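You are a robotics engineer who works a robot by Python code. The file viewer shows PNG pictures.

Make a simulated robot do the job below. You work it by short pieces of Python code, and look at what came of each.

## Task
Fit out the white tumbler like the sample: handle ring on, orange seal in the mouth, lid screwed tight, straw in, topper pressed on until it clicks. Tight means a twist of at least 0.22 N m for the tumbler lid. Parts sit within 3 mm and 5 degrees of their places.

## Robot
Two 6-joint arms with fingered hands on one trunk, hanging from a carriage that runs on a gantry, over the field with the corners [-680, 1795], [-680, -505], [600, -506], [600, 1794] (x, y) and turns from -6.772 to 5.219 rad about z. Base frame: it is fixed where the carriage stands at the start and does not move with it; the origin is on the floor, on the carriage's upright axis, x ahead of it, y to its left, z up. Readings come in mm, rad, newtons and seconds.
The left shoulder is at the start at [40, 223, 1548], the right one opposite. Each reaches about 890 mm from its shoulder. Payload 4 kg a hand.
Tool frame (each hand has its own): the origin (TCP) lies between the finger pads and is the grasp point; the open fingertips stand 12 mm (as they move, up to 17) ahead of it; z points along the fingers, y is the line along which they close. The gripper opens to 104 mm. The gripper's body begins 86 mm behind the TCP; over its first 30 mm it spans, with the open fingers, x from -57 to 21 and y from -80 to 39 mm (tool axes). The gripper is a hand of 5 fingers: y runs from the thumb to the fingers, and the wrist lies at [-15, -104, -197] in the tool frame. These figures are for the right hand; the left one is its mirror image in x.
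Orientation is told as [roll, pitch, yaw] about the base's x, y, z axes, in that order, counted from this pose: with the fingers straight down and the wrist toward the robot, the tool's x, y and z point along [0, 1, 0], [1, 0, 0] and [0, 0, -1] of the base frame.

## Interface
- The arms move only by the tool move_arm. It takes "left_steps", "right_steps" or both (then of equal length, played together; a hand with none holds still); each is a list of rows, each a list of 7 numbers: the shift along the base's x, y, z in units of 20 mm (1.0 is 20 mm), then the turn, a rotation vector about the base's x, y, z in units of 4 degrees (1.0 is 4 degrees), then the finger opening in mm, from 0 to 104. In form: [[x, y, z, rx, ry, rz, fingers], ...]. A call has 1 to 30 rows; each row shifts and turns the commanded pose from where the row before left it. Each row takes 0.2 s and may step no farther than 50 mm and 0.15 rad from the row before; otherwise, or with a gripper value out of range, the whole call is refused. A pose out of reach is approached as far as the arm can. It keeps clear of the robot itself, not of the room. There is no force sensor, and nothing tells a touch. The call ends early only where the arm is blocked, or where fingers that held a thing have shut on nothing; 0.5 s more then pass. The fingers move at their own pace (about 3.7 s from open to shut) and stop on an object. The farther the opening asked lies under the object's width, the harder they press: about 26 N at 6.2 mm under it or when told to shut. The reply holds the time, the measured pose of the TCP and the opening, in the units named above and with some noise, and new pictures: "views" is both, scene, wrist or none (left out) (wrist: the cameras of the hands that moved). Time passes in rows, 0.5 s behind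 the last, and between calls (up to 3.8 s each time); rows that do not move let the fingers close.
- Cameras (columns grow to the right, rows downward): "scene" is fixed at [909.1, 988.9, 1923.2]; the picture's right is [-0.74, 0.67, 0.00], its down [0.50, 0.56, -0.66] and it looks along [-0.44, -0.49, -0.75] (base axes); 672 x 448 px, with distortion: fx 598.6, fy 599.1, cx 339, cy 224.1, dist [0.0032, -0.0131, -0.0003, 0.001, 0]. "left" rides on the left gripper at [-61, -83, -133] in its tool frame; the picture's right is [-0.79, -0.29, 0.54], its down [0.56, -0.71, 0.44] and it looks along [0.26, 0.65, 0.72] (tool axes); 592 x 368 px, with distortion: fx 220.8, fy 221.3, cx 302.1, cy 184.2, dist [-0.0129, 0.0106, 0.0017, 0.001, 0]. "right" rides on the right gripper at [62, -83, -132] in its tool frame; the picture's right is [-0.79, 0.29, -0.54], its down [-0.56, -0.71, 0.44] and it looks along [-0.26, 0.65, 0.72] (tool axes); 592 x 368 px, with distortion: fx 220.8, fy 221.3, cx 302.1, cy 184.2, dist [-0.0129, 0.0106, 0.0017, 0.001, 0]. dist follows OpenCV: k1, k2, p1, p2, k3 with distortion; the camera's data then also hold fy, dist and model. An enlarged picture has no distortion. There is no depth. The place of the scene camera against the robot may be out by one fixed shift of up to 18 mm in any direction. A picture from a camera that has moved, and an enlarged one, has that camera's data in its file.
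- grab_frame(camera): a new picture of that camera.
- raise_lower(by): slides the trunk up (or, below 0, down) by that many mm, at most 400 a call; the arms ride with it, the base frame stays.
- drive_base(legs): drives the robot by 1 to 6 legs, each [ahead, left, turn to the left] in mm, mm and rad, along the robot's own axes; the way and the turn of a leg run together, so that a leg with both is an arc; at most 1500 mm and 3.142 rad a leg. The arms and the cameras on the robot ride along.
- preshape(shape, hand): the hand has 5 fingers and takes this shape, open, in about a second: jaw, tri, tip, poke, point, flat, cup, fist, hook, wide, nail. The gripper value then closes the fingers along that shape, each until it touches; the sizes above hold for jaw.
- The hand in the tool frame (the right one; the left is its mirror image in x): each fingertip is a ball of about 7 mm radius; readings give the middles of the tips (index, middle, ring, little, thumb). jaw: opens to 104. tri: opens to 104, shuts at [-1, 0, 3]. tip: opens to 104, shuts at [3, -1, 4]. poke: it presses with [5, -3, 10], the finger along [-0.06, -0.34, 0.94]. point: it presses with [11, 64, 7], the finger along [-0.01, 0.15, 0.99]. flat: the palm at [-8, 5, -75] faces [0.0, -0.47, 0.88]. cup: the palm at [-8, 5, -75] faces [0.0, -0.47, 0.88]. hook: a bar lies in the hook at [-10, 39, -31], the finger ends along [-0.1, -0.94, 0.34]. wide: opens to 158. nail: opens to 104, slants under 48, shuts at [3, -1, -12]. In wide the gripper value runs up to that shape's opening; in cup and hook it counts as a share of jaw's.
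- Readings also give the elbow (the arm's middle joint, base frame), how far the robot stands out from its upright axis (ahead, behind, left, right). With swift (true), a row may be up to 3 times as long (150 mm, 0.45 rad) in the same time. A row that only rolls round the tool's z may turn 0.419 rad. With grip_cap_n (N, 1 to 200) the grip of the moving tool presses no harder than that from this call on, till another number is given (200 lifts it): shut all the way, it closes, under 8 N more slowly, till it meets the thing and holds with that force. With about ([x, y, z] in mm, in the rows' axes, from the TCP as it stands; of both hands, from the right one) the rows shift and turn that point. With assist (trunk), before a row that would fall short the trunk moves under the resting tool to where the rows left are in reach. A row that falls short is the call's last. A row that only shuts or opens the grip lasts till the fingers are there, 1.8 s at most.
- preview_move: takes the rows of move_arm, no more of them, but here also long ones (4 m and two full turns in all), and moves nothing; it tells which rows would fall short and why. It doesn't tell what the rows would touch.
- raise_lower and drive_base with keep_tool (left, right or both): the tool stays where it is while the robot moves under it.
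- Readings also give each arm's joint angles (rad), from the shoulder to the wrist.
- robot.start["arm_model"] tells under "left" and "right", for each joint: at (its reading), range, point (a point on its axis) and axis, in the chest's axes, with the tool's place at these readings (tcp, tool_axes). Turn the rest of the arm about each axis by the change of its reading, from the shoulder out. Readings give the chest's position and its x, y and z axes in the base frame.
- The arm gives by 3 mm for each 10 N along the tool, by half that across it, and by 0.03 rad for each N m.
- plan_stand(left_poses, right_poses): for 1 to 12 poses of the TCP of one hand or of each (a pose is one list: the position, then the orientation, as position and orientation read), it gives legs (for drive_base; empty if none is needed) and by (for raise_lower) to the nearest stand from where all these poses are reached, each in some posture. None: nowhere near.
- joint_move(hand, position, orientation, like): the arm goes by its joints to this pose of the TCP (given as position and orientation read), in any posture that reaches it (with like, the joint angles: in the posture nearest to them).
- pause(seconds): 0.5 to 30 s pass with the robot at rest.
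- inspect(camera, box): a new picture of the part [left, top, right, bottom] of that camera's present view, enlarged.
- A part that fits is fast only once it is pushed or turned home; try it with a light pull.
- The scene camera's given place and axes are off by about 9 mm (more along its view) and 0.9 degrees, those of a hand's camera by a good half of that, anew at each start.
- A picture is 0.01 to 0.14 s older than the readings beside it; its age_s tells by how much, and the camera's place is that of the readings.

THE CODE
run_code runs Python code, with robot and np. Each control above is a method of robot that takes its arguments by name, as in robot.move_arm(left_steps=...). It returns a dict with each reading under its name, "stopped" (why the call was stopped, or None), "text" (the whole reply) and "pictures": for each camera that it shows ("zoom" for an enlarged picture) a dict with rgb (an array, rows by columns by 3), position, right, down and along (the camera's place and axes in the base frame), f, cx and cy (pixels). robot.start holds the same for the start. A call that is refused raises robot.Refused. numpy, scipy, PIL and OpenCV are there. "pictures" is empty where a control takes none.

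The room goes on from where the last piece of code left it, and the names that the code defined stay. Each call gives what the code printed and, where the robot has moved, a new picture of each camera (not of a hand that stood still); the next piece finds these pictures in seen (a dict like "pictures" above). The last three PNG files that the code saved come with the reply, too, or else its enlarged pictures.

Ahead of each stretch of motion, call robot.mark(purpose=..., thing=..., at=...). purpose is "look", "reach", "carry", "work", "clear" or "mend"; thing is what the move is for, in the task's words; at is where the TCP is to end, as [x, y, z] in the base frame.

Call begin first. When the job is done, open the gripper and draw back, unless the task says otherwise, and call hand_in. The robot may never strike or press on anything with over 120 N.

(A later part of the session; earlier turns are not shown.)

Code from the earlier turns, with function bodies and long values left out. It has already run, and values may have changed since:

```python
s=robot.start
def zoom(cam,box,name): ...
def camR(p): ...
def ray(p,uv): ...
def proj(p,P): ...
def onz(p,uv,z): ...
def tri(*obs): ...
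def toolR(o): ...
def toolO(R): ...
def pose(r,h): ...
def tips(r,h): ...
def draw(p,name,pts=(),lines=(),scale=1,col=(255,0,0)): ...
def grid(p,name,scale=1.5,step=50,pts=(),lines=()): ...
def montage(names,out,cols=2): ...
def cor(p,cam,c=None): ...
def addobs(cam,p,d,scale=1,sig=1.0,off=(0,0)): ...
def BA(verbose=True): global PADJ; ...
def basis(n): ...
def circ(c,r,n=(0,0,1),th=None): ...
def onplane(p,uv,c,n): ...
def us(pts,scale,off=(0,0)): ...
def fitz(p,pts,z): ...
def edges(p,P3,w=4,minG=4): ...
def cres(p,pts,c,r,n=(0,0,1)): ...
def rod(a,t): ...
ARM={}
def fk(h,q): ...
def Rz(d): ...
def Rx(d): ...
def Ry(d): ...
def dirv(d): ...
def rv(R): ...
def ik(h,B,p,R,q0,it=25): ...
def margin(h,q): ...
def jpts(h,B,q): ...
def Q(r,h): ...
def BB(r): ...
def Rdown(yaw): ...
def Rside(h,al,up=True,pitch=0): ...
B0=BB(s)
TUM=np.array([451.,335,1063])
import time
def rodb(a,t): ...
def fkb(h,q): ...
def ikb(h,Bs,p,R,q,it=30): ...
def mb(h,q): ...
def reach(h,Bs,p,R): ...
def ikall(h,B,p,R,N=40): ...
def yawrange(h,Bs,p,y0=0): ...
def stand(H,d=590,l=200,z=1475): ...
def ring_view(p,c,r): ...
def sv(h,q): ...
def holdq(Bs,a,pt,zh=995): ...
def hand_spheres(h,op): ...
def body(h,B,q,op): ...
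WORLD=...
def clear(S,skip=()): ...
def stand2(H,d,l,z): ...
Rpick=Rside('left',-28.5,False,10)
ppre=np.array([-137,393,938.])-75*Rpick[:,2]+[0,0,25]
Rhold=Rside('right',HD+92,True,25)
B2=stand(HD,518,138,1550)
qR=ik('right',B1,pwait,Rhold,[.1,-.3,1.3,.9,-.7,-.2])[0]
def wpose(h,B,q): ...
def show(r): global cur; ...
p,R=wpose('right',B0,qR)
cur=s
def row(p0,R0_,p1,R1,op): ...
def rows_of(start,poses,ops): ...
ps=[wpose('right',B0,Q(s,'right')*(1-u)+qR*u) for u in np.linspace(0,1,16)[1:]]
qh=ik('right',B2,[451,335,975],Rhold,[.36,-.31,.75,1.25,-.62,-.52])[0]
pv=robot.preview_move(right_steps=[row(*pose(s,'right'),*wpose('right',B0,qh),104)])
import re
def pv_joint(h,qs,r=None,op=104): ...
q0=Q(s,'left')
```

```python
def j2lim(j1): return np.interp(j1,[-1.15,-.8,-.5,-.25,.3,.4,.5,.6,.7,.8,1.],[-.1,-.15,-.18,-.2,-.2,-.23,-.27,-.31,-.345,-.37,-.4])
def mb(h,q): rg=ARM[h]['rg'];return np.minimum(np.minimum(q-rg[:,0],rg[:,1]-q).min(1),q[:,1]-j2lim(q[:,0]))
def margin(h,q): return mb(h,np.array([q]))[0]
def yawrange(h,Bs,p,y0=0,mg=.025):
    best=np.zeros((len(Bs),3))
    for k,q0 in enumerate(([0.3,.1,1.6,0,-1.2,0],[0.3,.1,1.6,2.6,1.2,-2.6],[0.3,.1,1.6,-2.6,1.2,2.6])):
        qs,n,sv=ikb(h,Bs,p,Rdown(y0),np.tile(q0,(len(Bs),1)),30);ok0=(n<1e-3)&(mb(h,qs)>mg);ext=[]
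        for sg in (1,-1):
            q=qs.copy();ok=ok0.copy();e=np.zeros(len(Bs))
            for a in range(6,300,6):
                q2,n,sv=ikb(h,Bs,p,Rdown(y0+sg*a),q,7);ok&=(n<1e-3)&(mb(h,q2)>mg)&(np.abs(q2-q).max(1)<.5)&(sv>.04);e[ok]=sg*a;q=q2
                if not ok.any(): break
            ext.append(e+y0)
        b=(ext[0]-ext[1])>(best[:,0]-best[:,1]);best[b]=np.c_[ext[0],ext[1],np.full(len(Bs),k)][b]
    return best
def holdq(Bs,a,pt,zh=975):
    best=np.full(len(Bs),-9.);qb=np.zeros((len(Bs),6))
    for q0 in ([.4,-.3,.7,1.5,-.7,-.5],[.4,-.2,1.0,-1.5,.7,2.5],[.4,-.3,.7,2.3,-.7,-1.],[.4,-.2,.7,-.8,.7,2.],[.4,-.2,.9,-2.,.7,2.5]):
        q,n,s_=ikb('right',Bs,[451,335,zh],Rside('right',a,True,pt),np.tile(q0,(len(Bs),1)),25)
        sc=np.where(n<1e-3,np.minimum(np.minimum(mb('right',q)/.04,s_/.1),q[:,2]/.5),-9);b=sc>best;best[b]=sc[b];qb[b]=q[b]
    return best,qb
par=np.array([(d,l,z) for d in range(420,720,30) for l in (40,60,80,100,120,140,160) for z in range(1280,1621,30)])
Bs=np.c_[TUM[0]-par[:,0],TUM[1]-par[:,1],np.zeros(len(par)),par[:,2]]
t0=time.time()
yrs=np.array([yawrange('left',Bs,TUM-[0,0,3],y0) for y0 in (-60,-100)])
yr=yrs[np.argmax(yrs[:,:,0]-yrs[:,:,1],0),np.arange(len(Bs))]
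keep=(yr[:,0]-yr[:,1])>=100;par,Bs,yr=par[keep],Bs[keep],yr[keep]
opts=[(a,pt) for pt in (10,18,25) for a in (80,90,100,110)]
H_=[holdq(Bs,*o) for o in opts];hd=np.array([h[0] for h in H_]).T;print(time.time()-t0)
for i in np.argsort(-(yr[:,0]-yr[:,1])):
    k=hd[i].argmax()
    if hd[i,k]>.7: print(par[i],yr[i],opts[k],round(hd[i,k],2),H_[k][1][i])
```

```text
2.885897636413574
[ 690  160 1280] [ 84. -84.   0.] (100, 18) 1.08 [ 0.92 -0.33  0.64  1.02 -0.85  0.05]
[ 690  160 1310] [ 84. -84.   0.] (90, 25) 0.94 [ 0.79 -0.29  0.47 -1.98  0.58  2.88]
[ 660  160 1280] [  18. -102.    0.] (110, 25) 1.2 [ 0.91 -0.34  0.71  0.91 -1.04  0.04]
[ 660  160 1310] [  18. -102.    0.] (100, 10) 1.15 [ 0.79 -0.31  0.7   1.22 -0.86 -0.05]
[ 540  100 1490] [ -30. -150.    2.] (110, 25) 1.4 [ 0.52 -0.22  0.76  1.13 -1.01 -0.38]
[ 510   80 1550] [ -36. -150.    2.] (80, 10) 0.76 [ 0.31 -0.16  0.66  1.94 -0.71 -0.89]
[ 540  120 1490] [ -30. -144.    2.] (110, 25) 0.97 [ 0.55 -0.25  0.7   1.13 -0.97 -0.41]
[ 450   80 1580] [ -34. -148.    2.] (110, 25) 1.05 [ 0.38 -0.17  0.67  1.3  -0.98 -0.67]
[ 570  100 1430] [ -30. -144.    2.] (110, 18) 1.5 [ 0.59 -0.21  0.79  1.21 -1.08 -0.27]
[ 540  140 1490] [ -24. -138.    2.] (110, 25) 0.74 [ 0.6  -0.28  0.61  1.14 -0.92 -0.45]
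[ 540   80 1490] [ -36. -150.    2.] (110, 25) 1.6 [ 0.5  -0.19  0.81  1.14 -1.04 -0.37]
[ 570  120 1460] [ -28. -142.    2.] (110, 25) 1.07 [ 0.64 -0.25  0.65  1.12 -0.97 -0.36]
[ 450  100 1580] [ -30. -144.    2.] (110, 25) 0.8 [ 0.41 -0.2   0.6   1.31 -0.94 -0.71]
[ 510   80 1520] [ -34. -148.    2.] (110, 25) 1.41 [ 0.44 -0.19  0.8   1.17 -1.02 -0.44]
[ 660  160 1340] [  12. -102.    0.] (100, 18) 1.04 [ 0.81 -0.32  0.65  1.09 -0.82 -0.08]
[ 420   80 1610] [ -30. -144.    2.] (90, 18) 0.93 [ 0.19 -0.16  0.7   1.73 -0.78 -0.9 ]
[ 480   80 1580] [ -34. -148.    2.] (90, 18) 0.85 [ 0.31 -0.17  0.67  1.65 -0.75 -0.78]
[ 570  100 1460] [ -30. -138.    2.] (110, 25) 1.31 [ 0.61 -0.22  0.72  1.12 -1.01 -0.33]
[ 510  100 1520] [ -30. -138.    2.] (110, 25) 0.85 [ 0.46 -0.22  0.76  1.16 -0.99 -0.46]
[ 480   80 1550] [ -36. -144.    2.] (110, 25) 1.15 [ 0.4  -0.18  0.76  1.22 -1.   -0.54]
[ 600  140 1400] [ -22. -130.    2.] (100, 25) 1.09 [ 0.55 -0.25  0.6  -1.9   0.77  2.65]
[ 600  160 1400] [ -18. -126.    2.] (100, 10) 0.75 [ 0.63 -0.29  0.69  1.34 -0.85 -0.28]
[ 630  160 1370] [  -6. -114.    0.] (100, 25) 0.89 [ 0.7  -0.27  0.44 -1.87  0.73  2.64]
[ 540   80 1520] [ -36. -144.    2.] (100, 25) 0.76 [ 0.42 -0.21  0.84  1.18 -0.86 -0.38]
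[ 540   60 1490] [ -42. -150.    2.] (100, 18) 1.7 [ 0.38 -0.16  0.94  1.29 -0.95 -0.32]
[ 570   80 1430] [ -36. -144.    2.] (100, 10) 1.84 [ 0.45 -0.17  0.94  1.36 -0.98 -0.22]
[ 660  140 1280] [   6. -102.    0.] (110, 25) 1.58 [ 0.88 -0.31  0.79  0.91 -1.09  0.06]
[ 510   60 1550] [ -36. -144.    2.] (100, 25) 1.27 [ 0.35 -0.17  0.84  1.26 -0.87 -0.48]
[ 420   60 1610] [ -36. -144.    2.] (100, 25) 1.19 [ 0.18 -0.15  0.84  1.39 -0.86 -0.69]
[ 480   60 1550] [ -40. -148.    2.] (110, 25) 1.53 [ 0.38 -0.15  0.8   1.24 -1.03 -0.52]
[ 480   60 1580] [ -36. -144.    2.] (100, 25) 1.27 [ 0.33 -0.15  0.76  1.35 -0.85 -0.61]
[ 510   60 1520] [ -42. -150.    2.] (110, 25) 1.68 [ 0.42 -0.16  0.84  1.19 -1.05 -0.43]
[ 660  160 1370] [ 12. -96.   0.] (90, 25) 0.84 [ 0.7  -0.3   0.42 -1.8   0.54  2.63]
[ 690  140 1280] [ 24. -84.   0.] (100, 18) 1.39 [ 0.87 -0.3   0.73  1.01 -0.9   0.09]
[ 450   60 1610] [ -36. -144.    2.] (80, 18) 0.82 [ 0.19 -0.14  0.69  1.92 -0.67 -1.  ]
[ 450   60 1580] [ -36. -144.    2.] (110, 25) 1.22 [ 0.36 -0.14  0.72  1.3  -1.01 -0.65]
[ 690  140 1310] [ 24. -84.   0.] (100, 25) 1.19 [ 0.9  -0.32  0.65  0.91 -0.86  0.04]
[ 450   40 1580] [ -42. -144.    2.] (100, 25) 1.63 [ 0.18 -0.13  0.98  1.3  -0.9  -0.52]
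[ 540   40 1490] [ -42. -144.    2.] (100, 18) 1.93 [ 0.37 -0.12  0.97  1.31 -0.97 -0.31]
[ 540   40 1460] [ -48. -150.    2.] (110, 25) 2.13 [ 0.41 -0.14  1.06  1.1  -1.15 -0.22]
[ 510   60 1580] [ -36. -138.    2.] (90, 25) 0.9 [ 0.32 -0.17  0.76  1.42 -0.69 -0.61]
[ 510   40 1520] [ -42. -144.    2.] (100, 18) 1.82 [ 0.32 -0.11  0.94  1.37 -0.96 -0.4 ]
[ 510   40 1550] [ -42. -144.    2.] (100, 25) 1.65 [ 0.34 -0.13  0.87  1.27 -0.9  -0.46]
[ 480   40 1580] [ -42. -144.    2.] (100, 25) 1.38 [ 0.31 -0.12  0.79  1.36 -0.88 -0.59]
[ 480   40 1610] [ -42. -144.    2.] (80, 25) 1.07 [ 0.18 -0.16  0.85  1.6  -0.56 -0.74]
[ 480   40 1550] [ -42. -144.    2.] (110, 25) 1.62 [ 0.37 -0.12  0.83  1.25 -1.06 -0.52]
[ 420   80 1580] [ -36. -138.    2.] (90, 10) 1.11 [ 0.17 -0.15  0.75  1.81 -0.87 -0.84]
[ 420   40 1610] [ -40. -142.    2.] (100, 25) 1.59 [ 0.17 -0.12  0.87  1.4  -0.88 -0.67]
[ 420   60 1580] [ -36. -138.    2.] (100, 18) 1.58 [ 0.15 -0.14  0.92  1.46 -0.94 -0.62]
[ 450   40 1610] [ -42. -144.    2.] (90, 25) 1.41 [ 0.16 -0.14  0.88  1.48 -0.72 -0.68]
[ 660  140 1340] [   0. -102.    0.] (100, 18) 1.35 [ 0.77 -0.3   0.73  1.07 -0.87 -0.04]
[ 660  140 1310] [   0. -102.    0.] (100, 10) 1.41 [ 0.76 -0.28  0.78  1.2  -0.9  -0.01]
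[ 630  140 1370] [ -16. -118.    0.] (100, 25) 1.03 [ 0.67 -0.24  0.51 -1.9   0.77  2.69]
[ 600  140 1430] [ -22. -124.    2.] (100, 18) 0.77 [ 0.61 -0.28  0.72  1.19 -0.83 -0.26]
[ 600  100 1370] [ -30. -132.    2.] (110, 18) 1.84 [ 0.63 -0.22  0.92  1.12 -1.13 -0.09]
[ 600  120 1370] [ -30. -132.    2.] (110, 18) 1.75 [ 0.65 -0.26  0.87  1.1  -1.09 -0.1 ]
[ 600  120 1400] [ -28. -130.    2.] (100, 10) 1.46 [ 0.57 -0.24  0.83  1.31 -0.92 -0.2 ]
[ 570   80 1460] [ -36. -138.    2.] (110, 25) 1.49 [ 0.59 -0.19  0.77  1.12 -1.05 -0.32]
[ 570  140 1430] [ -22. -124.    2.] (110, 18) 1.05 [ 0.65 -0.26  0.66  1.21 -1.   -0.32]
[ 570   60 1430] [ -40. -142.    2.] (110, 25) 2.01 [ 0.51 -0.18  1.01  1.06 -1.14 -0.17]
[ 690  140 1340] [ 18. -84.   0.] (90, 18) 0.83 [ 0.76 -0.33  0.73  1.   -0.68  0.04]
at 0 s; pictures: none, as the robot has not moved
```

```python
par=np.array([(d,l,z) for d in range(600,741,15) for l in (150,160,170,180,190,200,215) for z in range(1200,1441,20)])
Bs=np.c_[TUM[0]-par[:,0],TUM[1]-par[:,1],np.zeros(len(par)),par[:,2]]
yr=yawrange('left',Bs,TUM-[0,0,3],-40,.02)
keep=(yr[:,0]-yr[:,1])>=150;par,Bs,yr=par[keep],Bs[keep],yr[keep]
opts=[(a,pt) for pt in (0,10,18,25) for a in (80,90,100,110)]
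H_=[holdq(Bs,*o) for o in opts];hd=np.array([h[0] for h in H_]).T
for i in np.argsort(-(yr[:,0]-yr[:,1])):
    k=hd[i].argmax()
    if hd[i,k]>.7: print(par[i],yr[i],opts[k],round(hd[i,k],2),H_[k][1][i])
```

```text
25) 0.8 [ 0.75 -0.33  0.5  -2.01  0.55  2.87]
[ 675  170 1300] [ 92. -94.   0.] (90, 0) 0.89 [ 0.75 -0.32  0.69  1.46 -0.68 -0.16]
[ 675  170 1200] [ 92. -94.   0.] (110, 18) 1.46 [ 0.99 -0.34  0.75  0.98 -1.08  0.17]
[ 675  160 1280] [ 92. -94.   0.] (100, 10) 1.21 [ 0.84 -0.31  0.72  1.18 -0.87  0.02]
[ 675  160 1260] [ 92. -94.   0.] (100, 10) 1.09 [ 0.81 -0.33  0.83  1.09 -0.9   0.12]
[ 675  160 1200] [ 92. -94.   0.] (110, 18) 1.57 [ 0.97 -0.33  0.79  0.98 -1.11  0.19]
[ 675  160 1240] [ 92. -94.   0.] (110, 25) 1.39 [ 0.98 -0.34  0.7   0.9  -1.07  0.1 ]
[ 675  160 1220] [ 92. -94.   0.] (100, 0) 1.35 [ 0.8  -0.32  0.88  1.25 -0.9   0.16]
[ 675  190 1200] [ 98. -88.   0.] (100, 10) 0.99 [ 0.88 -0.32  0.5  -1.8   0.8   2.93]
[ 645  190 1300] [ 92. -88.   0.] (100, 25) 0.97 [ 0.74 -0.32  0.58 -2.09  0.76  2.92]
[ 660  180 1260] [ 92. -88.   0.] (100, 18) 1.1 [ 0.79 -0.3   0.55 -1.94  0.8   2.91]
[ 675  215 1200] [ 92. -88.   0.] (100, 10) 0.76 [ 0.93 -0.36  0.38 -1.75  0.75  2.85]
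[ 675  180 1340] [ 92. -88.   0.] (90, 25) 0.71 [ 0.79 -0.33  0.36 -1.83  0.51  2.68]
[ 675  170 1340] [ 92. -88.   0.] (90, 25) 0.82 [ 0.76 -0.31  0.41 -1.88  0.53  2.73]
[ 690  190 1280] [ 92. -82.   0.] (90, 18) 0.77 [ 0.83 -0.34  0.39 -1.78  0.55  2.76]
[ 690  190 1260] [ 92. -82.   0.] (90, 18) 0.79 [ 0.81 -0.34  0.5  -1.93  0.58  2.92]
[ 690  190 1240] [ 92. -82.   0.] (100, 10) 0.85 [ 0.96 -0.35  0.6   1.16 -0.82  0.05]
[ 660  200 1260] [ 92. -82.   0.] (100, 18) 0.94 [ 0.83 -0.33  0.47 -1.91  0.75  2.87]
[ 660  190 1260] [ 92. -82.   0.] (100, 18) 1.03 [ 0.81 -0.31  0.51 -1.93  0.77  2.89]
[ 690  190 1300] [ 92. -82.   0.] (90, 25) 0.76 [ 0.85 -0.34  0.38 -1.96  0.52  2.85]
[ 690  160 1260] [ 86. -88.   0.] (90, 10) 0.99 [ 0.77 -0.31  0.5  -1.66  0.64  2.77]
[ 690  150 1280] [ 86. -88.   0.] (100, 18) 1.25 [ 0.89 -0.32  0.69  1.01 -0.87  0.07]
[ 690  150 1260] [ 86. -88.   0.] (100, 18) 1.25 [ 0.87 -0.33  0.79  0.94 -0.91  0.16]
[ 690  150 1240] [ 86. -88.   0.] (100, 10) 1.51 [ 0.87 -0.31  0.79  1.11 -0.91  0.14]
[ 690  200 1200] [ 92. -82.   0.] (100, 0) 0.76 [ 0.97 -0.35  0.6   1.35 -0.81  0.04]
[ 645  200 1300] [ 92. -82.   0.] (100, 18) 0.81 [ 0.78 -0.33  0.42 -1.82  0.73  2.73]
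[ 690  170 1320] [ 86. -82.   0.] (90, 25) 0.7 [ 0.83 -0.31  0.35 -1.87  0.53  2.75]
[ 690  160 1320] [ 86. -82.   0.] (90, 10) 0.82 [ 0.81 -0.32  0.62  1.26 -0.65 -0.1 ]
[ 690  160 1200] [ 86. -82.   0.] (100, 0) 1.43 [ 0.87 -0.31  0.81  1.27 -0.89  0.16]
[ 690  170 1300] [ 86. -82.   0.] (90, 25) 0.97 [ 0.8  -0.3   0.48 -2.03  0.58  2.92]
[ 690  170 1280] [ 86. -82.   0.] (90, 18) 0.97 [ 0.79 -0.31  0.48 -1.85  0.6   2.84]
[ 690  170 1260] [ 86. -82.   0.] (90, 10) 0.92 [ 0.79 -0.32  0.46 -1.64  0.62  2.73]
[ 690  170 1240] [ 86. -82.   0.] (100, 10) 1.24 [ 0.9  -0.33  0.71  1.12 -0.87  0.11]
[ 645  190 1280] [ 92. -76.   0.] (100, 18) 0.92 [ 0.74 -0.32  0.57 -1.94  0.78  2.88]
[ 690  170 1200] [ 86. -82.   0.] (100, 0) 1.3 [ 0.89 -0.32  0.77  1.28 -0.88  0.14]
[ 690  170 1220] [ 86. -82.   0.] (100, 10) 0.88 [ 0.88 -0.35  0.81  1.05 -0.9   0.2 ]
[ 690  160 1220] [ 86. -82.   0.] (100, 10) 1.15 [ 0.87 -0.33  0.84  1.05 -0.92  0.21]
[ 690  150 1200] [ 86. -82.   0.] (100, 0) 1.54 [ 0.86 -0.29  0.84  1.27 -0.91  0.18]
[ 690  150 1220] [ 86. -82.   0.] (100, 10) 1.45 [ 0.85 -0.32  0.88  1.05 -0.94  0.22]
[ 690  150 1320] [ 86. -82.   0.] (90, 10) 1.0 [ 0.79 -0.31  0.68  1.23 -0.67 -0.06]
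[ 690  150 1300] [ 86. -82.   0.] (100, 25) 1.18 [ 0.9  -0.34  0.67  0.88 -0.86  0.08]
[ 690  160 1300] [ 86. -82.   0.] (90, 25) 1.05 [ 0.78 -0.29  0.53 -2.04  0.6   2.95]
[ 690  160 1280] [ 86. -82.   0.] (100, 18) 1.08 [ 0.92 -0.33  0.64  1.02 -0.85  0.05]
[ 690  160 1240] [ 86. -82.   0.] (100, 10) 1.38 [ 0.88 -0.32  0.76  1.11 -0.89  0.13]
[ 690  180 1200] [ 86. -82.   0.] (100, 0) 1.16 [ 0.91 -0.33  0.72  1.29 -0.86  0.12]
[ 690  180 1280] [ 86. -82.   0.] (90, 18) 0.88 [ 0.81 -0.33  0.44 -1.82  0.57  2.81]
[ 690  180 1300] [ 86. -82.   0.] (90, 25) 0.87 [ 0.82 -0.32  0.44 -2.    0.55  2.89]
[ 690  180 1260] [ 86. -82.   0.] (90, 18) 1.09 [ 0.79 -0.32  0.55 -1.95  0.6   2.95]
[ 690  190 1200] [ 86. -82.   0.] (100, 0) 0.98 [ 0.94 -0.34  0.67  1.31 -0.83  0.09]
[ 690  180 1240] [ 86. -82.   0.] (100, 10) 1.07 [ 0.93 -0.34  0.66  1.14 -0.84  0.09]
[ 690  180 1220] [ 86. -82.   0.] (100, 18) 0.76 [ 0.96 -0.29  0.38 -1.88  0.78  2.9 ]
[ 660  170 1240] [ 86. -82.   0.] (110, 18) 1.13 [ 0.91 -0.34  0.77  0.99 -1.07  0.12]
[ 705  200 1240] [ 86. -76.   0.] (90, 18) 0.74 [ 0.91 -0.35  0.37 -1.86  0.54  2.87]
[ 705  200 1260] [ 86. -76.   0.] (90, 25) 0.71 [ 0.93 -0.35  0.36 -2.04  0.53  2.96]
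[ 660  200 1240] [ 86. -76.   0.] (100, 10) 0.88 [ 0.83 -0.34  0.44 -1.73  0.77  2.8 ]
[ 660  190 1240] [ 86. -76.   0.] (100, 10) 0.96 [ 0.81 -0.32  0.48 -1.75  0.79  2.83]
[ 660  180 1240] [ 86. -76.   0.] (100, 10) 1.04 [ 0.8  -0.31  0.52 -1.76  0.81  2.85]
[ 630  215 1280] [ 86. -70.   0.] (110, 25) 0.75 [ 0.89 -0.33  0.37 -2.01  0.86  2.79]
[ 630  200 1280] [ 86. -70.   0.] (110, 25) 0.91 [ 0.85 -0.31  0.45 -2.03  0.9   2.83]
[ 705  170 1260] [ 80. -76.   0.] (100, 25) 0.88 [ 1.02 -0.36  0.57  0.86 -0.83  0.13]
[ 705  170 1200] [ 80. -76.   0.] (100, 10) 1.26 [ 0.97 -0.34  0.71  1.08 -0.88  0.19]
[ 705  180 1200] [ 80. -76.   0.] (100, 10) 1.09 [ 1.   -0.35  0.66  1.1  -0.85  0.17]
[ 705  180 1220] [ 80. -76.   0.] (90, 10) 0.9 [ 0.86 -0.33  0.45 -1.71  0.61  2.84]
[ 705  190 1200] [ 80. -76.   0.] (90, 10) 0.89 [ 0.87 -0.34  0.5  -1.79  0.6   2.94]
[ 645  190 1260] [ 86. -70.   0.] (110, 10) 0.96 [ 0.91 -0.34  0.63  1.2  -1.   -0.01]
[ 705  160 1200] [ 80. -76.   0.] (100, 10) 1.41 [ 0.95 -0.32  0.75  1.08 -0.9   0.21]
[ 705  160 1280] [ 80. -76.   0.] (90, 25) 0.91 [ 0.86 -0.28  0.46 -2.03  0.6   2.96]
[ 705  160 1240] [ 80. -76.   0.] (100, 18) 1.15 [ 0.98 -0.33  0.66  0.98 -0.87  0.14]
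[ 705  160 1220] [ 80. -76.   0.] (100, 18) 1.2 [ 0.95 -0.35  0.75  0.92 -0.91  0.22]
[ 705  160 1260] [ 80. -76.   0.] (100, 25) 1.1 [ 0.99 -0.35  0.63  0.85 -0.86  0.14]
[ 705  190 1220] [ 80. -76.   0.] (90, 10) 0.81 [ 0.88 -0.35  0.4  -1.67  0.59  2.8 ]
[ 615  215 1300] [ 86. -70.   0.] (110, 25) 0.85 [ 0.81 -0.34  0.45 -2.03  0.87  2.8 ]
[ 705  180 1260] [ 80. -76.   0.] (90, 18) 0.72 [ 0.89 -0.32  0.36 -1.79  0.57  2.8 ]
[ 705  180 1240] [ 80. -76.   0.] (90, 18) 0.95 [ 0.87 -0.32  0.47 -1.93  0.6   2.96]
[ 705  180 1280] [ 80. -76.   0.] (90, 25) 0.7 [ 0.9  -0.32  0.35 -1.97  0.54  2.88]
[ 705  170 1280] [ 80. -76.   0.] (90, 25) 0.82 [ 0.88 -0.3   0.41 -2.01  0.57  2.93]
[ 705  170 1220] [ 80. -76.   0.] (90, 10) 0.98 [ 0.84 -0.31  0.49 -1.74  0.63  2.88]
[ 705  170 1240] [ 80. -76.   0.] (100, 18) 0.95 [ 1.   -0.34  0.6   1.   -0.84  0.12]
[ 645  200 1260] [ 86. -70.   0.] (110, 25) 0.71 [ 0.94 -0.31  0.36 -2.    0.89  2.82]
[ 705  190 1240] [ 80. -76.   0.] (90, 18) 0.85 [ 0.89 -0.34  0.43 -1.9   0.57  2.92]
[ 705  150 1280] [ 74. -76.   0.] (90, 10) 1.03 [ 0.81 -0.33  0.76  1.1  -0.7   0.1 ]
[ 705  150 1260] [ 74. -76.   0.] (100, 25) 1.32 [ 0.96 -0.34  0.68  0.84 -0.89  0.16]
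[ 705  150 1240] [ 74. -76.   0.] (100, 18) 1.32 [ 0.95 -0.32  0.7   0.97 -0.9   0.16]
[ 705  150 1220] [ 74. -76.   0.] (100, 18) 1.47 [ 0.94 -0.33  0.79  0.91 -0.93  0.23]
[ 705  150 1200] [ 74. -76.   0.] (100, 10) 1.53 [ 0.93 -0.31  0.79  1.07 -0.92  0.22]
[ 705  150 1340] [ 74. -76.   0.] (80, 25) 0.77 [ 0.76 -0.32  0.41 -1.83  0.36  2.74]
[ 705  150 1320] [ 74. -76.   0.] (90, 18) 0.96 [ 0.86 -0.33  0.62  1.02 -0.65  0.04]
[ 705  150 1300] [ 74. -76.   0.] (90, 10) 0.81 [ 0.86 -0.31  0.62  1.24 -0.67 -0.05]
[ 705  160 1320] [ 74. -76.   0.] (80, 25) 0.79 [ 0.75 -0.33  0.5  -2.03  0.39  2.95]
[ 660  180 1220] [ 80. -70.   0.] (110, 10) 1.26 [ 0.94 -0.33  0.71  1.15 -1.04  0.1 ]
[ 660  170 1220] [ 80. -70.   0.] (110, 10) 1.41 [ 0.92 -0.32  0.76  1.15 -1.07  0.12]
[ 660  190 1220] [ 80. -70.   0.] (100, 10) 1.14 [ 0.8  -0.32  0.57 -1.83  0.81  2.93]
[ 660  200 1220] [ 80. -70.   0.] (100, 10) 0.88 [ 0.82 -0.34  0.53 -1.81  0.79  2.91]
at 0 s; pictures: none, as the robot has not moved
```

```python
WORLD['bar']=(-137,393,7,865,958);WORLD['ring']=(-121,322,42,865,884)
def rep(h,B,p,R,op=40,skip=()):
    return '; '.join(f"{q} sv {sv(h,q):.2f} m {margin(h,q):.2f} "+str({k:round(v) for k,v in clear(body(h,B,q,op),skip).items() if v<15}) for q in ikall(h,B,p,R) if q[4]<0)
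for H,z in ((12,1300),(12,1330),(20,1300),(20,1330)):
    B=stand(H,672,155,z);print('B',B,yawrange('left',np.array([B]),TUM-[0,0,3],H-40,.02)-[H,H,0])
    print('  hold',rep('right',B,[451,335,975],Rside('right',H+100,True,15),76,('tum',)))
    for nm,p,R in [('pick',[-137,393,938],Rpick),('put',TUM+73.5*dirv(H+158)+[0,0,-86],Rside('left',H+158-230,True,-10)),('seal',[263,245,880],Rdown(H-50)),('sealput',TUM,Rdown(H-40)),('lid',[77,301,890],Rdown(H-40)),('straw',[70,498,890],rod(dirv(101.5),np.radians(30))@Rdown(101.5)),('strawin',[451,335,1330],Rside('left',H-60,True,30)),('strawin2',[451,335,1110],Rside('left',H-60,True,30)),('topper',[225,320,880],Rdown(H-45)),('topput',[451,335,1150],Rdown(H-30))]:
        print('  ',nm,rep('left',B,p,R))
```

```text
B [-174.09   43.67   12.   1300.  ] [[ 26. -94.   0.]]
  hold [ 0.82 -0.32  0.74  1.07 -0.87  0.03] sv -0.14 m 0.06 {}
   pick 
   put [ 0.18  0.29  1.51  1.93 -0.62  0.12] sv 0.19 m 0.49 {'tum': 5, 'bar': -28}
   seal 
   sealput [ 0.89 -0.11  1.35  0.3  -1.7  -0.51] sv 0.42 m 0.28 {'tum': -9}
   lid 
   straw 
   strawin [ 1.   -0.08  1.81  0.22 -1.67  1.11] sv 0.43 m 0.32 {}
   strawin2 [ 0.52 -0.08  1.82  0.25 -1.23  0.96] sv 0.44 m 0.19 {'tum': 6}
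   topper [ 0.07 -0.04  2.07  0.41 -1.65 -0.66] sv 0.33 m 0.16 {'table': 3, 'topper': 5, 'seal': 13}
   topput [ 1.02 -0.15  1.39  0.18 -1.82 -0.32] sv 0.44 m 0.19 {}
B [-174.09   43.67   12.   1330.  ] [[ 20. -94.   0.]]
  hold 
   pick 
   put [ 0.2   0.29  1.38  2.05 -0.66 -0.04] sv 0.20 m 0.49 {'tum': 5, 'bar': 4}
   seal 
   sealput [ 0.85 -0.11  1.34  0.3  -1.64 -0.53] sv 0.41 m 0.27 {'tum': -9}
   lid [-0.42 -0.02  2.44  0.39 -1.51 -0.63] sv 0.22 m 0.08 {'table': 13, 'lid': -9}
   straw 
   strawin [ 0.93 -0.09  1.83  0.22 -1.62  1.09] sv 0.42 m 0.30 {}
   strawin2 [ 0.47 -0.08  1.79  0.26 -1.15  0.94] sv 0.44 m 0.18 {'tum': 6}
   topper [ 0.04 -0.03  2.    0.41 -1.56 -0.69] sv 0.36 m 0.17 {'table': 3, 'topper': 5, 'seal': 13}
   topput [ 0.96 -0.15  1.4   0.17 -1.77 -0.34] sv 0.44 m 0.24 {}
B [-127.46  -40.49   20.   1300.  ] [[ 26. -94.   0.]]
  hold [ 0.82 -0.32  0.74  1.07 -0.87  0.03] sv -0.14 m 0.06 {}
   pick 
   put [ 0.18  0.29  1.51  1.93 -0.62  0.12] sv 0.19 m 0.49 {'tum': 5}
   seal 
   sealput [ 0.89 -0.11  1.35  0.3  -1.7  -0.51] sv 0.42 m 0.28 {'tum': -9}
   lid [-0.45  0.45  2.49  0.63 -1.34 -0.3 ] sv 0.17 m 0.03 {'table': 13, 'lid': -9}
   straw 
   strawin [ 1.   -0.08  1.81  0.22 -1.67  1.11] sv 0.43 m 0.32 {}
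   strawin2 [ 0.52 -0.08  1.82  0.25 -1.23  0.96] sv 0.44 m 0.19 {'tum': 6}
   topper [ 0.08  0.1   2.05  0.53 -1.61 -0.6 ] sv 0.34 m 0.30 {'table': 3, 'topper': 5}
   topput [ 1.02 -0.15  1.39  0.18 -1.82 -0.32] sv 0.44 m 0.19 {}
B [-127.46  -40.49   20.   1330.  ] [[ 20. -94.   0.]]
  hold 
   pick 
   put [ 0.2   0.29  1.38  2.05 -0.66 -0.04] sv 0.20 m 0.49 {'tum': 5}
   seal 
   sealput [ 0.85 -0.11  1.34  0.3  -1.64 -0.53] sv 0.41 m 0.27 {'tum': -9}
   lid [-0.46  0.38  2.41  0.61 -1.3  -0.4 ] sv 0.21 m 0.11 {'table': 13, 'lid': -9}
   straw [ 0.2   0.15  1.54 -0.66 -2.    0.99] sv 0.49 m 0.01 {'table': 11, 'straw': 12}
   strawin [ 0.93 -0.09  1.83  0.22 -1.62  1.09] sv 0.42 m 0.30 {}
   strawin2 [ 0.47 -0.08  1.79  0.26 -1.15  0.94] sv 0.44 m 0.18 {'tum': 6}
   topper [ 0.05  0.09  1.98  0.52 -1.53 -0.65] sv 0.37 m 0.29 {'table': 3, 'topper': 5}
   topput [ 0.96 -0.15  1.4   0.17 -1.77 -0.34] sv 0.44 m 0.24 {}
at 0 s; pictures: none, as the robot has not moved
```

```python
for B in ([0,0,0,1547],[0,0,0,1510],[0,0,0,1480],stand(15,672,170,1430),stand(15,672,170,1400),stand(22,672,170,1400)):
    print('B',B)
    for bp in (50,60): print('  pick',bp,rep('left',B,[-137,393,938],Rside('left',-78.5+bp,False,10)))
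    print('  pre',rep('left',B,ppre,Rpick))
    for nm,p,R in [('put',TUM+73.5*dirv(170)+[0,0,-86],Rside('left',170-230,True,-10)),('seal',[263,245,880],Rdown(-60)),('sealput',TUM,Rdown(-30)),('lid',[77,301,890],Rdown(-20)),('lid',[77,301,890],Rdown(90))]:
        print('  ',nm,rep('left',B,p,R))
```

```text
B [0, 0, 0, 1547]
  pick 50 
  pick 60 
  pre 
   put 
   seal [-0.38  0.21  1.69  0.84 -1.03 -1.28] sv 0.38 m 0.40 {'table': 3, 'seal': -9}
   sealput [-0.06  0.44  1.89  0.7  -1.19 -0.41] sv 0.38 m 0.63 {'tum': -9}
   lid [-0.97  0.26  1.85  0.76 -0.29 -0.75] sv 0.18 m 0.18 {'table': 13, 'lid': -9}
   lid 
B [0, 0, 0, 1510]
  pick 50 
  pick 60 
  pre 
   put 
   seal [-0.43  0.24  1.84  0.82 -1.09 -1.18] sv 0.38 m 0.42 {'table': 3, 'seal': -9}
   sealput [-0.06  0.49  1.98  0.72 -1.26 -0.33] sv 0.34 m 0.53 {'tum': -9}
   lid [-1.05  0.28  1.98  0.61 -0.3  -0.58] sv 0.21 m 0.10 {'table': 13, 'lid': -9}
   lid 
B [0, 0, 0, 1480]
  pick 50 
  pick 60 
  pre 
   put 
   seal [-0.47  0.26  1.95  0.81 -1.13 -1.11] sv 0.37 m 0.45 {'table': 3, 'seal': -9}
   sealput [-0.05  0.54  2.05  0.75 -1.31 -0.26] sv 0.31 m 0.46 {'tum': -9}
   lid [-1.12  0.31  2.07  0.5  -0.31 -0.45] sv 0.25 m 0.03 {'table': 13, 'lid': -9}
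   lid 
B [-154.1    -3.13   15.   1430.  ]
  pick 50 [-0.77  0.98  1.35  2.57 -1.54  2.36] sv 0.27 m 0.29 {'bar': 11}
  pick 60 [-0.87  0.98  1.37  2.73 -1.43  2.3 ] sv 0.28 m 0.13 {'bar': 11}
  pre [-0.96  1.12  1.27  2.75 -1.65  2.17] sv 0.24 m 0.11 {}
   put 
   seal [ 0.2  -0.09  1.5   0.53 -1.52 -1.27] sv 0.46 m 0.11 {'table': 3, 'seal': -9}
   sealput [ 0.76 -0.05  1.18  0.39 -1.45 -0.71] sv 0.36 m 0.31 {'tum': -9}
   lid [-0.48  0.12  2.14  0.46 -1.11 -0.62] sv 0.35 m 0.30 {'table': 13, 'lid': -9}
   lid 
B [-154.1    -3.13   15.   1400.  ]
  pick 50 [-0.9   1.1   1.45  2.72 -1.47  2.31] sv 0.25 m 0.15 {'bar': 11}
  pick 60 
  pre 
   put [ 0.38  0.29  0.86  2.27 -0.96 -0.39] sv 0.16 m 0.52 {'tum': 5}
   seal [ 0.2  -0.1   1.6   0.52 -1.6  -1.23] sv 0.47 m 0.10 {'table': 3, 'seal': -9}
   sealput [ 0.79 -0.05  1.23  0.39 -1.52 -0.68] sv 0.37 m 0.31 {'tum': -9}
   lid [-0.49  0.14  2.23  0.46 -1.18 -0.56] sv 0.31 m 0.28 {'table': 13, 'lid': -9}
   lid 
B [-108.38  -74.36   22.   1400.  ]
  pick 50 [-0.59  1.06  1.16  2.52 -1.8   2.42] sv 0.22 m 0.21 {'bar': 11}
  pick 60 [-0.72  1.08  1.19  2.7  -1.66  2.37] sv 0.23 m 0.16 {'bar': 11}
  pre [-0.71  1.16  1.02  2.62 -1.94  2.27] sv 0.19 m 0.07 {}
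   put [ 0.61  0.3   0.44  2.22 -1.22 -0.47] sv 0.04 m 0.41 {'tum': 5}
   seal [ 0.23 -0.03  1.57  0.61 -1.67 -1.32] sv 0.47 m 0.17 {'table': 3, 'seal': -9}
   sealput [ 0.82 -0.03  1.17  0.46 -1.55 -0.79] sv 0.34 m 0.34 {'tum': -9}
   lid [-0.47  0.43  2.18  0.7  -1.1  -0.56] sv 0.30 m 0.33 {'table': 13, 'lid': -9}
   lid
at 0 s; pictures: none, as the robot has not moved
```

```python
HD=17
for d,l,z in ((668,172,1280),(673,167,1280),(663,177,1280),(673,177,1280),(663,167,1280),(670,172,1260),(670,172,1300)):
    B=stand(HD,d,l,z);print((d,l,z),yawrange('left',np.array([B]),TUM-[0,0,3],HD-40,.015)-[HD,HD,0],'hold',rep('right',B,[451,335,975],Rside('right',HD+102,True,12),76,('tum',)))
B1=stand(HD,669,172,1400);B2=stand(HD,669,172,1275);print(B1)
Rhold=Rside('right',HD+102,True,12);pwait=np.array([451,335,1075.])-115*dirv(HD+102)
print(rep('right',B1,pwait,Rhold,104))
for back,up in ((0,0),(0,50),(30,30),(50,10)):
    print(back,up,rep('left',B1,np.array([-137,393,938.])-back*Rpick[:,2]+[0,0,up],Rpick,60))
for hh in (172,178): print('put',rep('left',B1,TUM+73.5*dirv(hh)+[0,0,-86],Rside('left',hh-230,True,-10),20,('bar','ring')))
print([(q,sv('right',q),margin('right',q)) for q in ikall('right',B1,pwait,Rhold)])
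```

```text
(668, 172, 1280) [[ 98. -94.   0.]] hold [ 0.85 -0.33  0.71  1.13 -0.89  0.03] sv -0.12 m 0.05 {}
(673, 167, 1280) [[ 98. -94.   0.]] hold [ 0.88 -0.32  0.65  1.16 -0.88 -0.  ] sv -0.10 m 0.07 {}; [ 1.18 -0.28  0.07  1.52 -0.82 -0.39] sv 0.10 m 0.04 {}
(663, 177, 1280) [[ 104. -100.    0.]] hold [ 0.82 -0.35  0.75  1.1  -0.89  0.05] sv -0.14 m 0.03 {}
(673, 177, 1280) [[ 98. -94.   0.]] hold [ 0.91 -0.33  0.59  1.18 -0.86 -0.03] sv -0.08 m 0.06 {}; [ 1.15 -0.29  0.13  1.48 -0.81 -0.34] sv 0.08 m 0.09 {}
(663, 167, 1280) [[  38. -100.    0.]] hold [ 0.8  -0.33  0.79  1.09 -0.91  0.07] sv -0.15 m 0.04 {}
(670, 172, 1260) [[ 98. -94.   0.]] hold [ 0.83 -0.35  0.79  1.06 -0.92  0.11] sv -0.16 m 0.03 {}
(670, 172, 1300) [[ 98. -94.   0.]] hold [ 0.98 -0.3   0.41  1.32 -0.83 -0.19] sv -0.02 m 0.10 {}
[-138.48  -25.08   17.   1400.  ]
[ 0.95 -0.12  0.51  1.37 -1.01 -0.15] sv -0.05 m 0.27 {}
0 0 [-0.83  1.1   1.37  2.67 -1.56  2.33] sv 0.25 m 0.19 {}
0 50 
30 30 
50 10 [-0.94  1.17  1.29  2.76 -1.65  2.21] sv 0.22 m 0.10 {}
put [ 0.36  0.3   0.87  2.28 -0.96 -0.39] sv 0.17 m 0.52 {'tum': 11}
put [ 0.27  0.28  1.03  2.32 -0.8  -0.41] sv 0.19 m 0.48 {'tum': 11}
[(array([ 0.95, -0.12,  0.51,  1.37, -1.01, -0.15]), np.float64(-0.04802586700659341), np.float64(0.2685739349784628))]
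at 0 s; pictures: none, as the robot has not moved
```

```python
for z in (1420,1440):
    B=stand(HD,669,172,z);print(z)
    for back,up in ((0,0),(0,50),(30,30),(50,10)):
        print(' ',back,up,rep('left',B,np.array([-137,393,938.])-back*Rpick[:,2]+[0,0,up],Rpick,60))
    for hh in (175,180): print('  put',rep('left',B,TUM+73.5*dirv(hh)+[0,0,-86],Rside('left',hh-230,True,-10),20,('bar','ring')))
B1=stand(HD,669,172,1425)
pwait=np.array([451,335,1115.])-115*dirv(HD+102)-35*dirv(HD)
qR=ik('right',B1,pwait,Rhold,[.7,-.2,1,1.1,-1,0])[0];print(qR,sv('right',qR),pwait)
qs=[Q(s,'right')*(1-u)+qR*u for u in np.linspace(0,1,17)[1:]]
for q in qs[::2]: print(wpose('right',B0,q)[0],round(sv('right',q),2),round(margin('right',q),2))
print(pv_joint('right',qs))
for h,q in (('right',qR),('left',Q(s,'left'))):
    for B in (B0,np.r_[B1[:3],1547],B1): print(h,wpose(h,B,q)[0],{k:round(v) for k,v in clear(body(h,B,q,104)).items() if v<120})
```

```text
1420
  0 0 [-0.75  1.02  1.3   2.58 -1.61  2.37] sv 0.25 m 0.29 {}
  0 50 [-0.98  1.25  1.46  2.85 -1.5   2.24] sv 0.21 m 0.02 {}
  30 30 [-0.92  1.16  1.33  2.75 -1.6   2.25] sv 0.23 m 0.11 {}
  50 10 [-0.83  1.08  1.22  2.66 -1.7   2.26] sv 0.23 m 0.21 {}
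  put [ 0.38  0.28  0.78  2.34 -0.96 -0.5 ] sv 0.14 m 0.50 {'tum': 11}
  put [ 0.29  0.26  0.92  2.39 -0.83 -0.53] sv 0.17 m 0.46 {'tum': 11}
1440
  0 0 [-0.66  0.94  1.22  2.49 -1.67  2.38] sv 0.25 m 0.34 {}
  0 50 [-0.88  1.14  1.4   2.73 -1.54  2.31] sv 0.24 m 0.13 {}
  30 30 [-0.82  1.08  1.27  2.65 -1.65  2.29] sv 0.24 m 0.21 {}
  50 10 [-0.74  1.01  1.14  2.56 -1.75  2.28] sv 0.23 m 0.26 {}
  put [ 0.52  0.26  0.44  2.38 -1.11 -0.65] sv 0.04 m 0.40 {'tum': 11}; [ 0.63  0.26  0.2   2.39 -1.2  -0.74] sv -0.04 m 0.17 {'tum': 11}
  put [ 0.37  0.25  0.71  2.44 -0.93 -0.63] sv 0.13 m 0.42 {'tum': 11}
[ 0.68 -0.16  1.05  1.16 -1.09  0.15] -0.23220814955299854 [ 473.28  224.19 1115.  ]
[ 654.45   57.71 1000.98] 0.09 0.01
[ 712.27   51.99 1052.91] 0.09 0.03
[ 747.28   54.44 1111.87] 0.04 0.05
[ 758.53   63.12 1167.08] -0.01 0.07
[ 749.66   73.75 1209.89] -0.06 0.1
[ 727.31   81.07 1235.95] -0.11 0.12
[ 698.79   80.58 1245.55] -0.16 0.14
[ 670.12   69.62 1242.25] -0.21 0.16
every row is in reach
right fingertips at the last pose, as now bent (base frame
right [ 656.97   59.95 1237.3 ] {}
right [ 473.29  224.18 1237.  ] {}
right [ 473.29  224.18 1115.  ] {'tum': 74, 'sample': 94}
left [ 417.99  461.24 1165.6 ] {'tum': 120}
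left [ 127.11  537.72 1165.3 ] {}
left [ 127.11  537.72 1043.3 ] {}
at 0 s; pictures: scene
```

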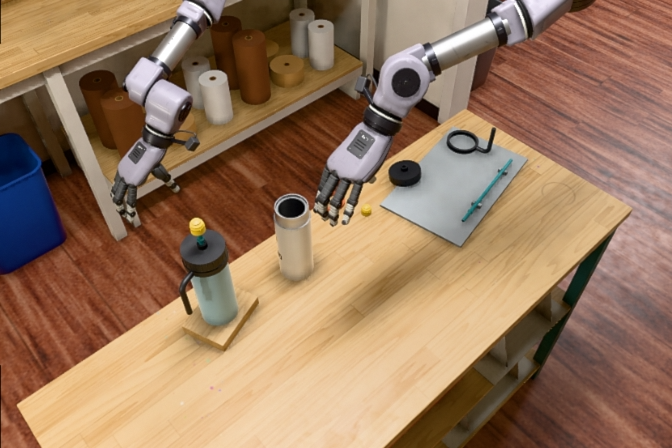

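```python
PIC={}
def grab(cam,name=None):
    p=robot.grab_frame(camera=cam)['pictures'][cam]
    if name: PIC[name]=p
    return p
p,R=wpose('right',B0,qR)
robot.mark(purpose='reach',thing='white tumbler',at=pwait.tolist())
r=robot.joint_move(hand='right',position=p.tolist(),orientation=toolO(R).tolist(),like=np.insert(qR,2,0).tolist());show(r)
print(p,toolO(R),qR, r['robot x, y, heading'],r['chest position'])
if r['stopped'] is None and np.abs(Q(r,'right')-qR).max()<.1:
    th=np.radians(HD);V=np.array([[np.sin(th),np.cos(th)-1],[1-np.cos(th),np.sin(th)]])/th
    v=np.linalg.solve(V,B1[:2])
    robot.mark(purpose='reach',thing='handle ring',at=[-137,393,938])
    r=robot.drive_base(legs=[[float(v[0]),float(v[1]),float(th)]]);show(r);print(r['text'])
```

```text
stopped: None t 3.5 base [  -1.1    1.2   -0.1 1547. ]
left [418.4, 460.9, 1166.3] [0.001, 0.001, -0.001] open 103.7 [-0.58  1.35  2.09  0.56 -0.67  0.88]
right [656.3, 60.1, 1238.2] [1.359, 0.003, 0.205] open 103.9 [ 0.67 -0.17  1.06  1.15 -1.09  0.16]
[ 656.97   59.95 1237.3 ] [1.36 0.   0.21] [ 0.68 -0.16  1.05  1.16 -1.09  0.15] [4.2, -1.8, -0.001] [-1.1, 1.2, 1547.0]
stopped: None t 5.1 base [-136.8  -24.9   16.9 1547.1]
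left [129.5, 538.9, 1166.7] [0.0, 0.002, 0.294] open 103.6 [-0.58  1.35  2.09  0.56 -0.67  0.88]
right [474.0, 223.8, 1236.9] [1.359, 0.002, 0.501] open 103.9 [ 0.67 -0.17  1.06  1.15 -1.09  0.16]
t: 5.1
left_position: [129.5, 538.9, 1166.7]
left_orientation: [0.0, 0.002, 0.294]
left_opening: 103.6
left_shape: jaw
left_fingertips: [[-11.0, 57.5, 2.7], [9.7, 58.7, 4.2], [30.0, 59.2, 0.0], [55.5, 55.7, -17.6], [0.5, -58.8, 1.7]]
left_joint angles: [-0.581, 1.347, 0.0, 2.086, 0.557, -0.67, 0.88]
left_elbow: [-275.8, 518.2, 1467.3]
right_position: [474.0, 223.8, 1236.9]
right_orientation: [1.359, 0.002, 0.501]
right_opening: 103.9
right_shape: jaw
right_fingertips: [[11.5, 57.9, 2.7], [-9.4, 59.2, 3.9], [-31.0, 59.0, -0.1], [-54.9, 54.4, -17.3], [-0.1, -59.2, 1.9]]
right_joint angles: [0.674, -0.166, 0.0, 1.061, 1.152, -1.087, 0.159]
right_elbow: [175.6, -100.6, 1302.6]
trunk travel left (down, up): [-720.0, 80.0]
robot x, y, heading: [-139.1, -26.4, 0.295]
stands out: [740.0, 94.0, 633.0, 287.0]
chest position: [-136.8, -24.9, 1547.1]
chest axes: [[0.9569, 0.2903, -0.0001], [-0.2903, 0.9569, 0.0001], [0.0001, -0.0001, 1.0]]
at 5 s; pictures: scene, right, left
```

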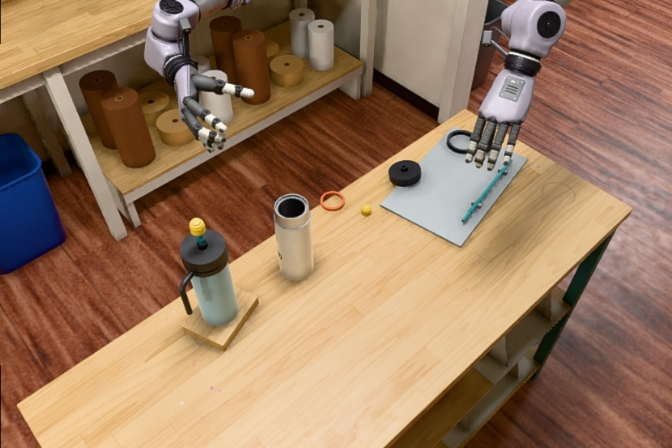

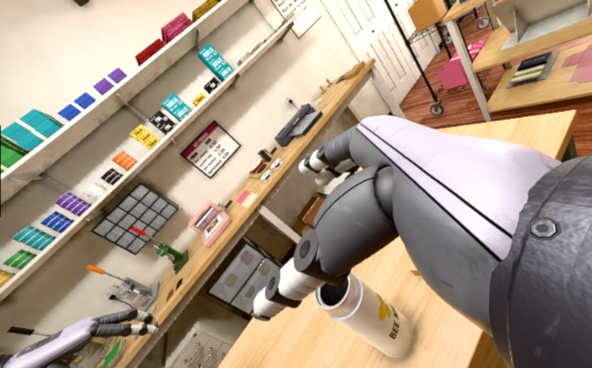

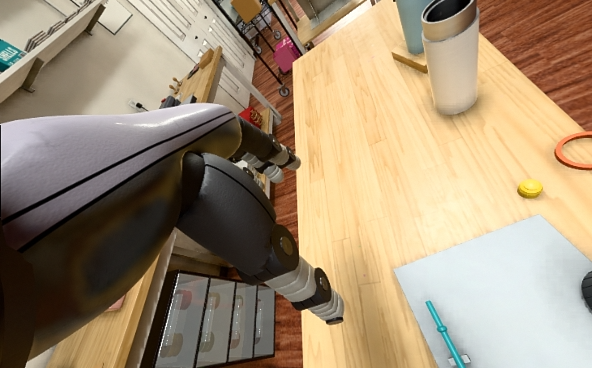

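```python
r1=r;L1=seen['left'];R1=seen['right'];S1=seen['scene']
def Z(cam,box):
    return robot.inspect(camera=cam,box=[int(b) for b in box])['pictures']['zoom']
def Zc(cam,uv,w):
    W,H=(672,448) if cam=='scene' else (592,368);h=w*H/W
    l=np.clip(uv[0]-w/2,0,W-w);t=np.clip(uv[1]-h/2,0,H-h);return Z(cam,[l,t,l+w,t+h])
a1=Z('scene',[305,165,417,240]);draw(a1,'a.png',scale=2)
a2=Z('left',[432,125,592,235]);draw(a2,'b.png',scale=2)
a3=Z('left',[370,255,540,368]);draw(a3,'c.png',scale=2)
```

```text
at 5 s; pictures: a.png, b.png, c.png
```

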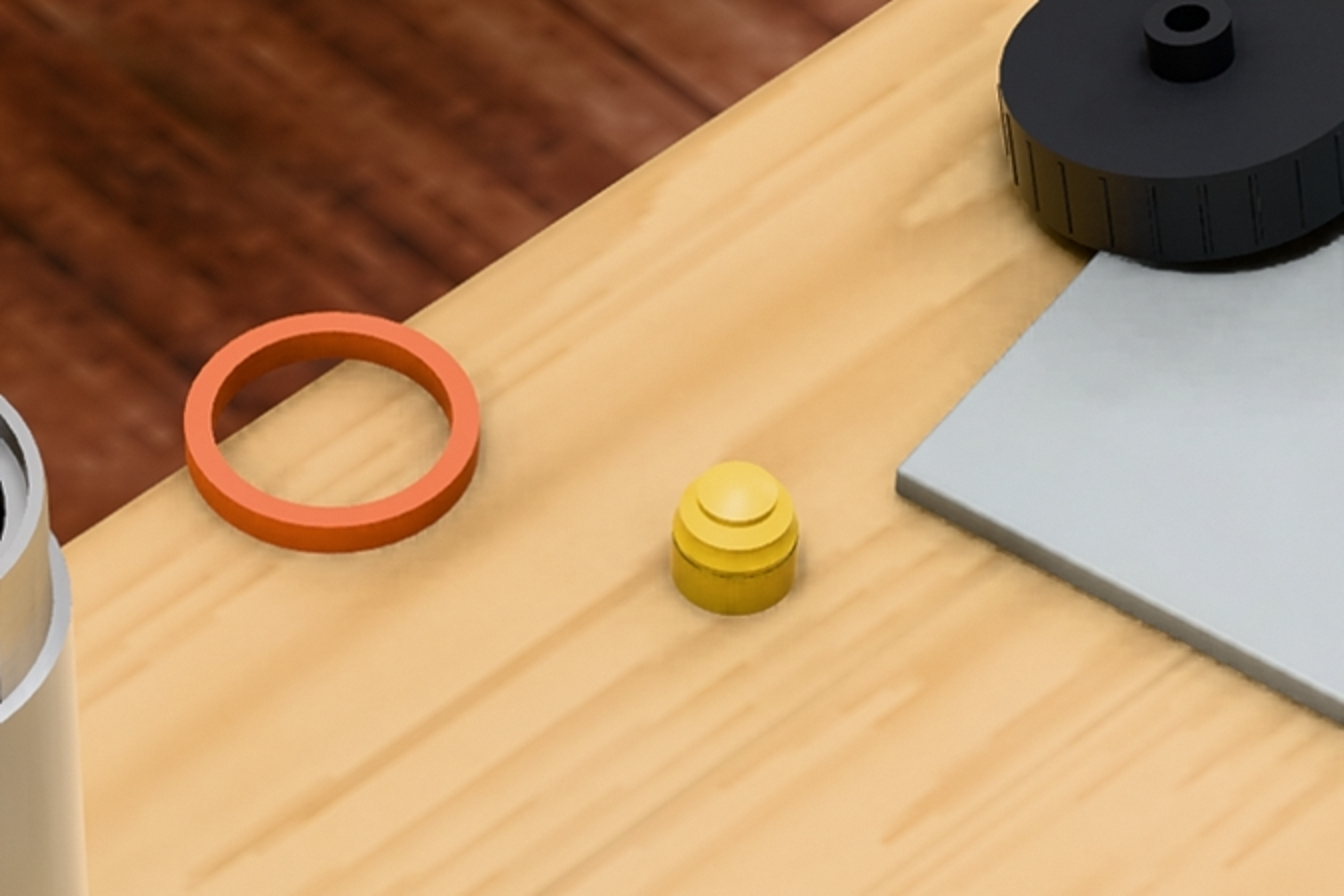

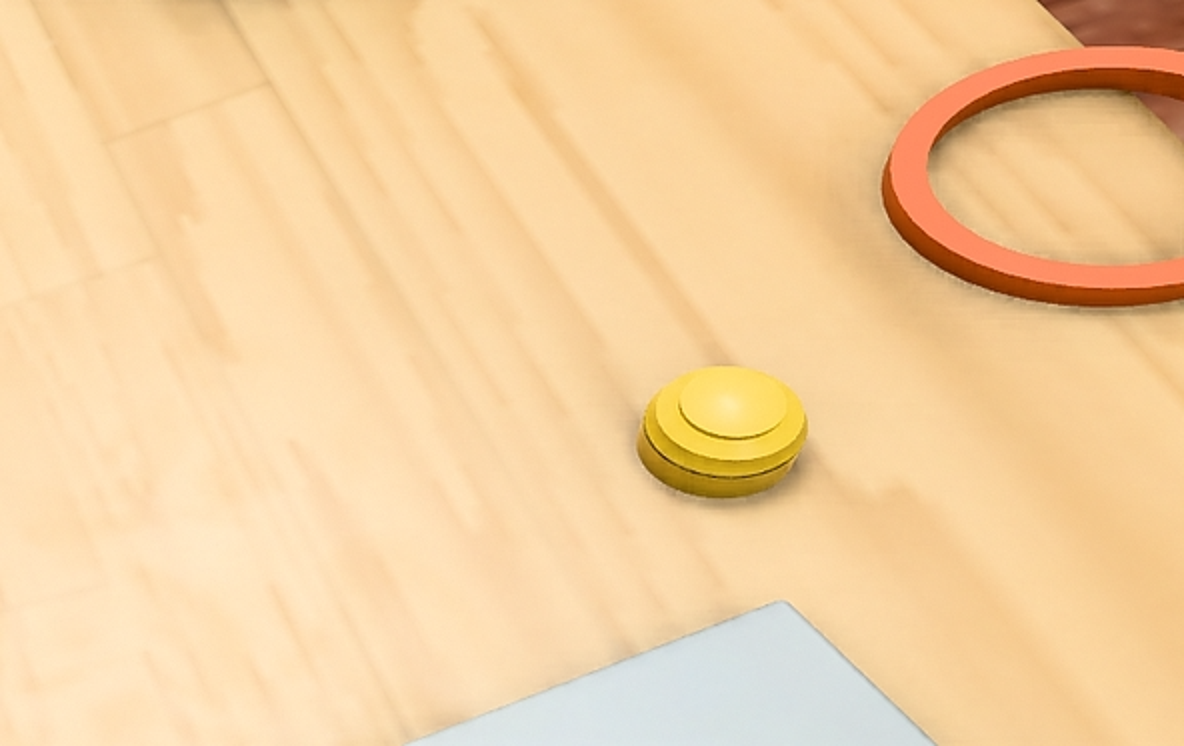

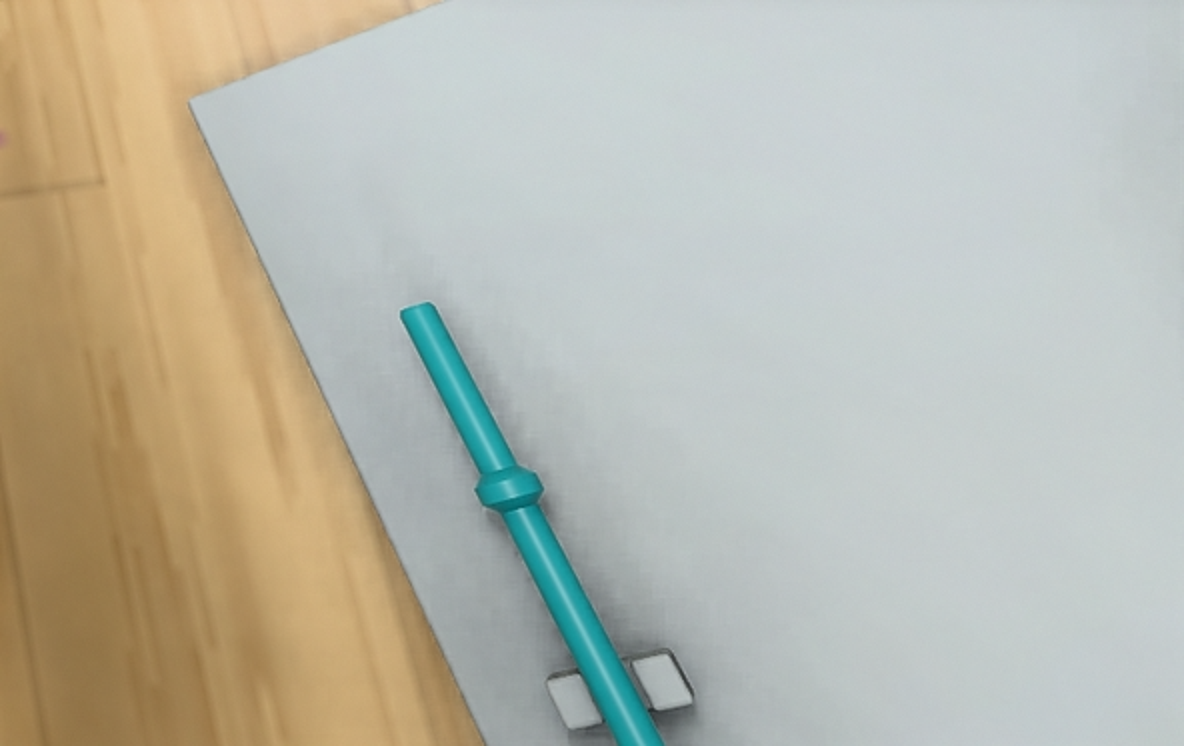

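```python
a4=Z('left',[280,0,490,130]);draw(a4,'a.png',scale=2)
a5=Z('right',[280,250,460,368]);draw(a5,'b.png',scale=2)
a6=Z('right',[340,10,592,170]);draw(a6,'c.png',scale=2)
a7=Z('left',[150,20,310,125])
```

```text
at 5 s; pictures: a.png, b.png, c.png
```

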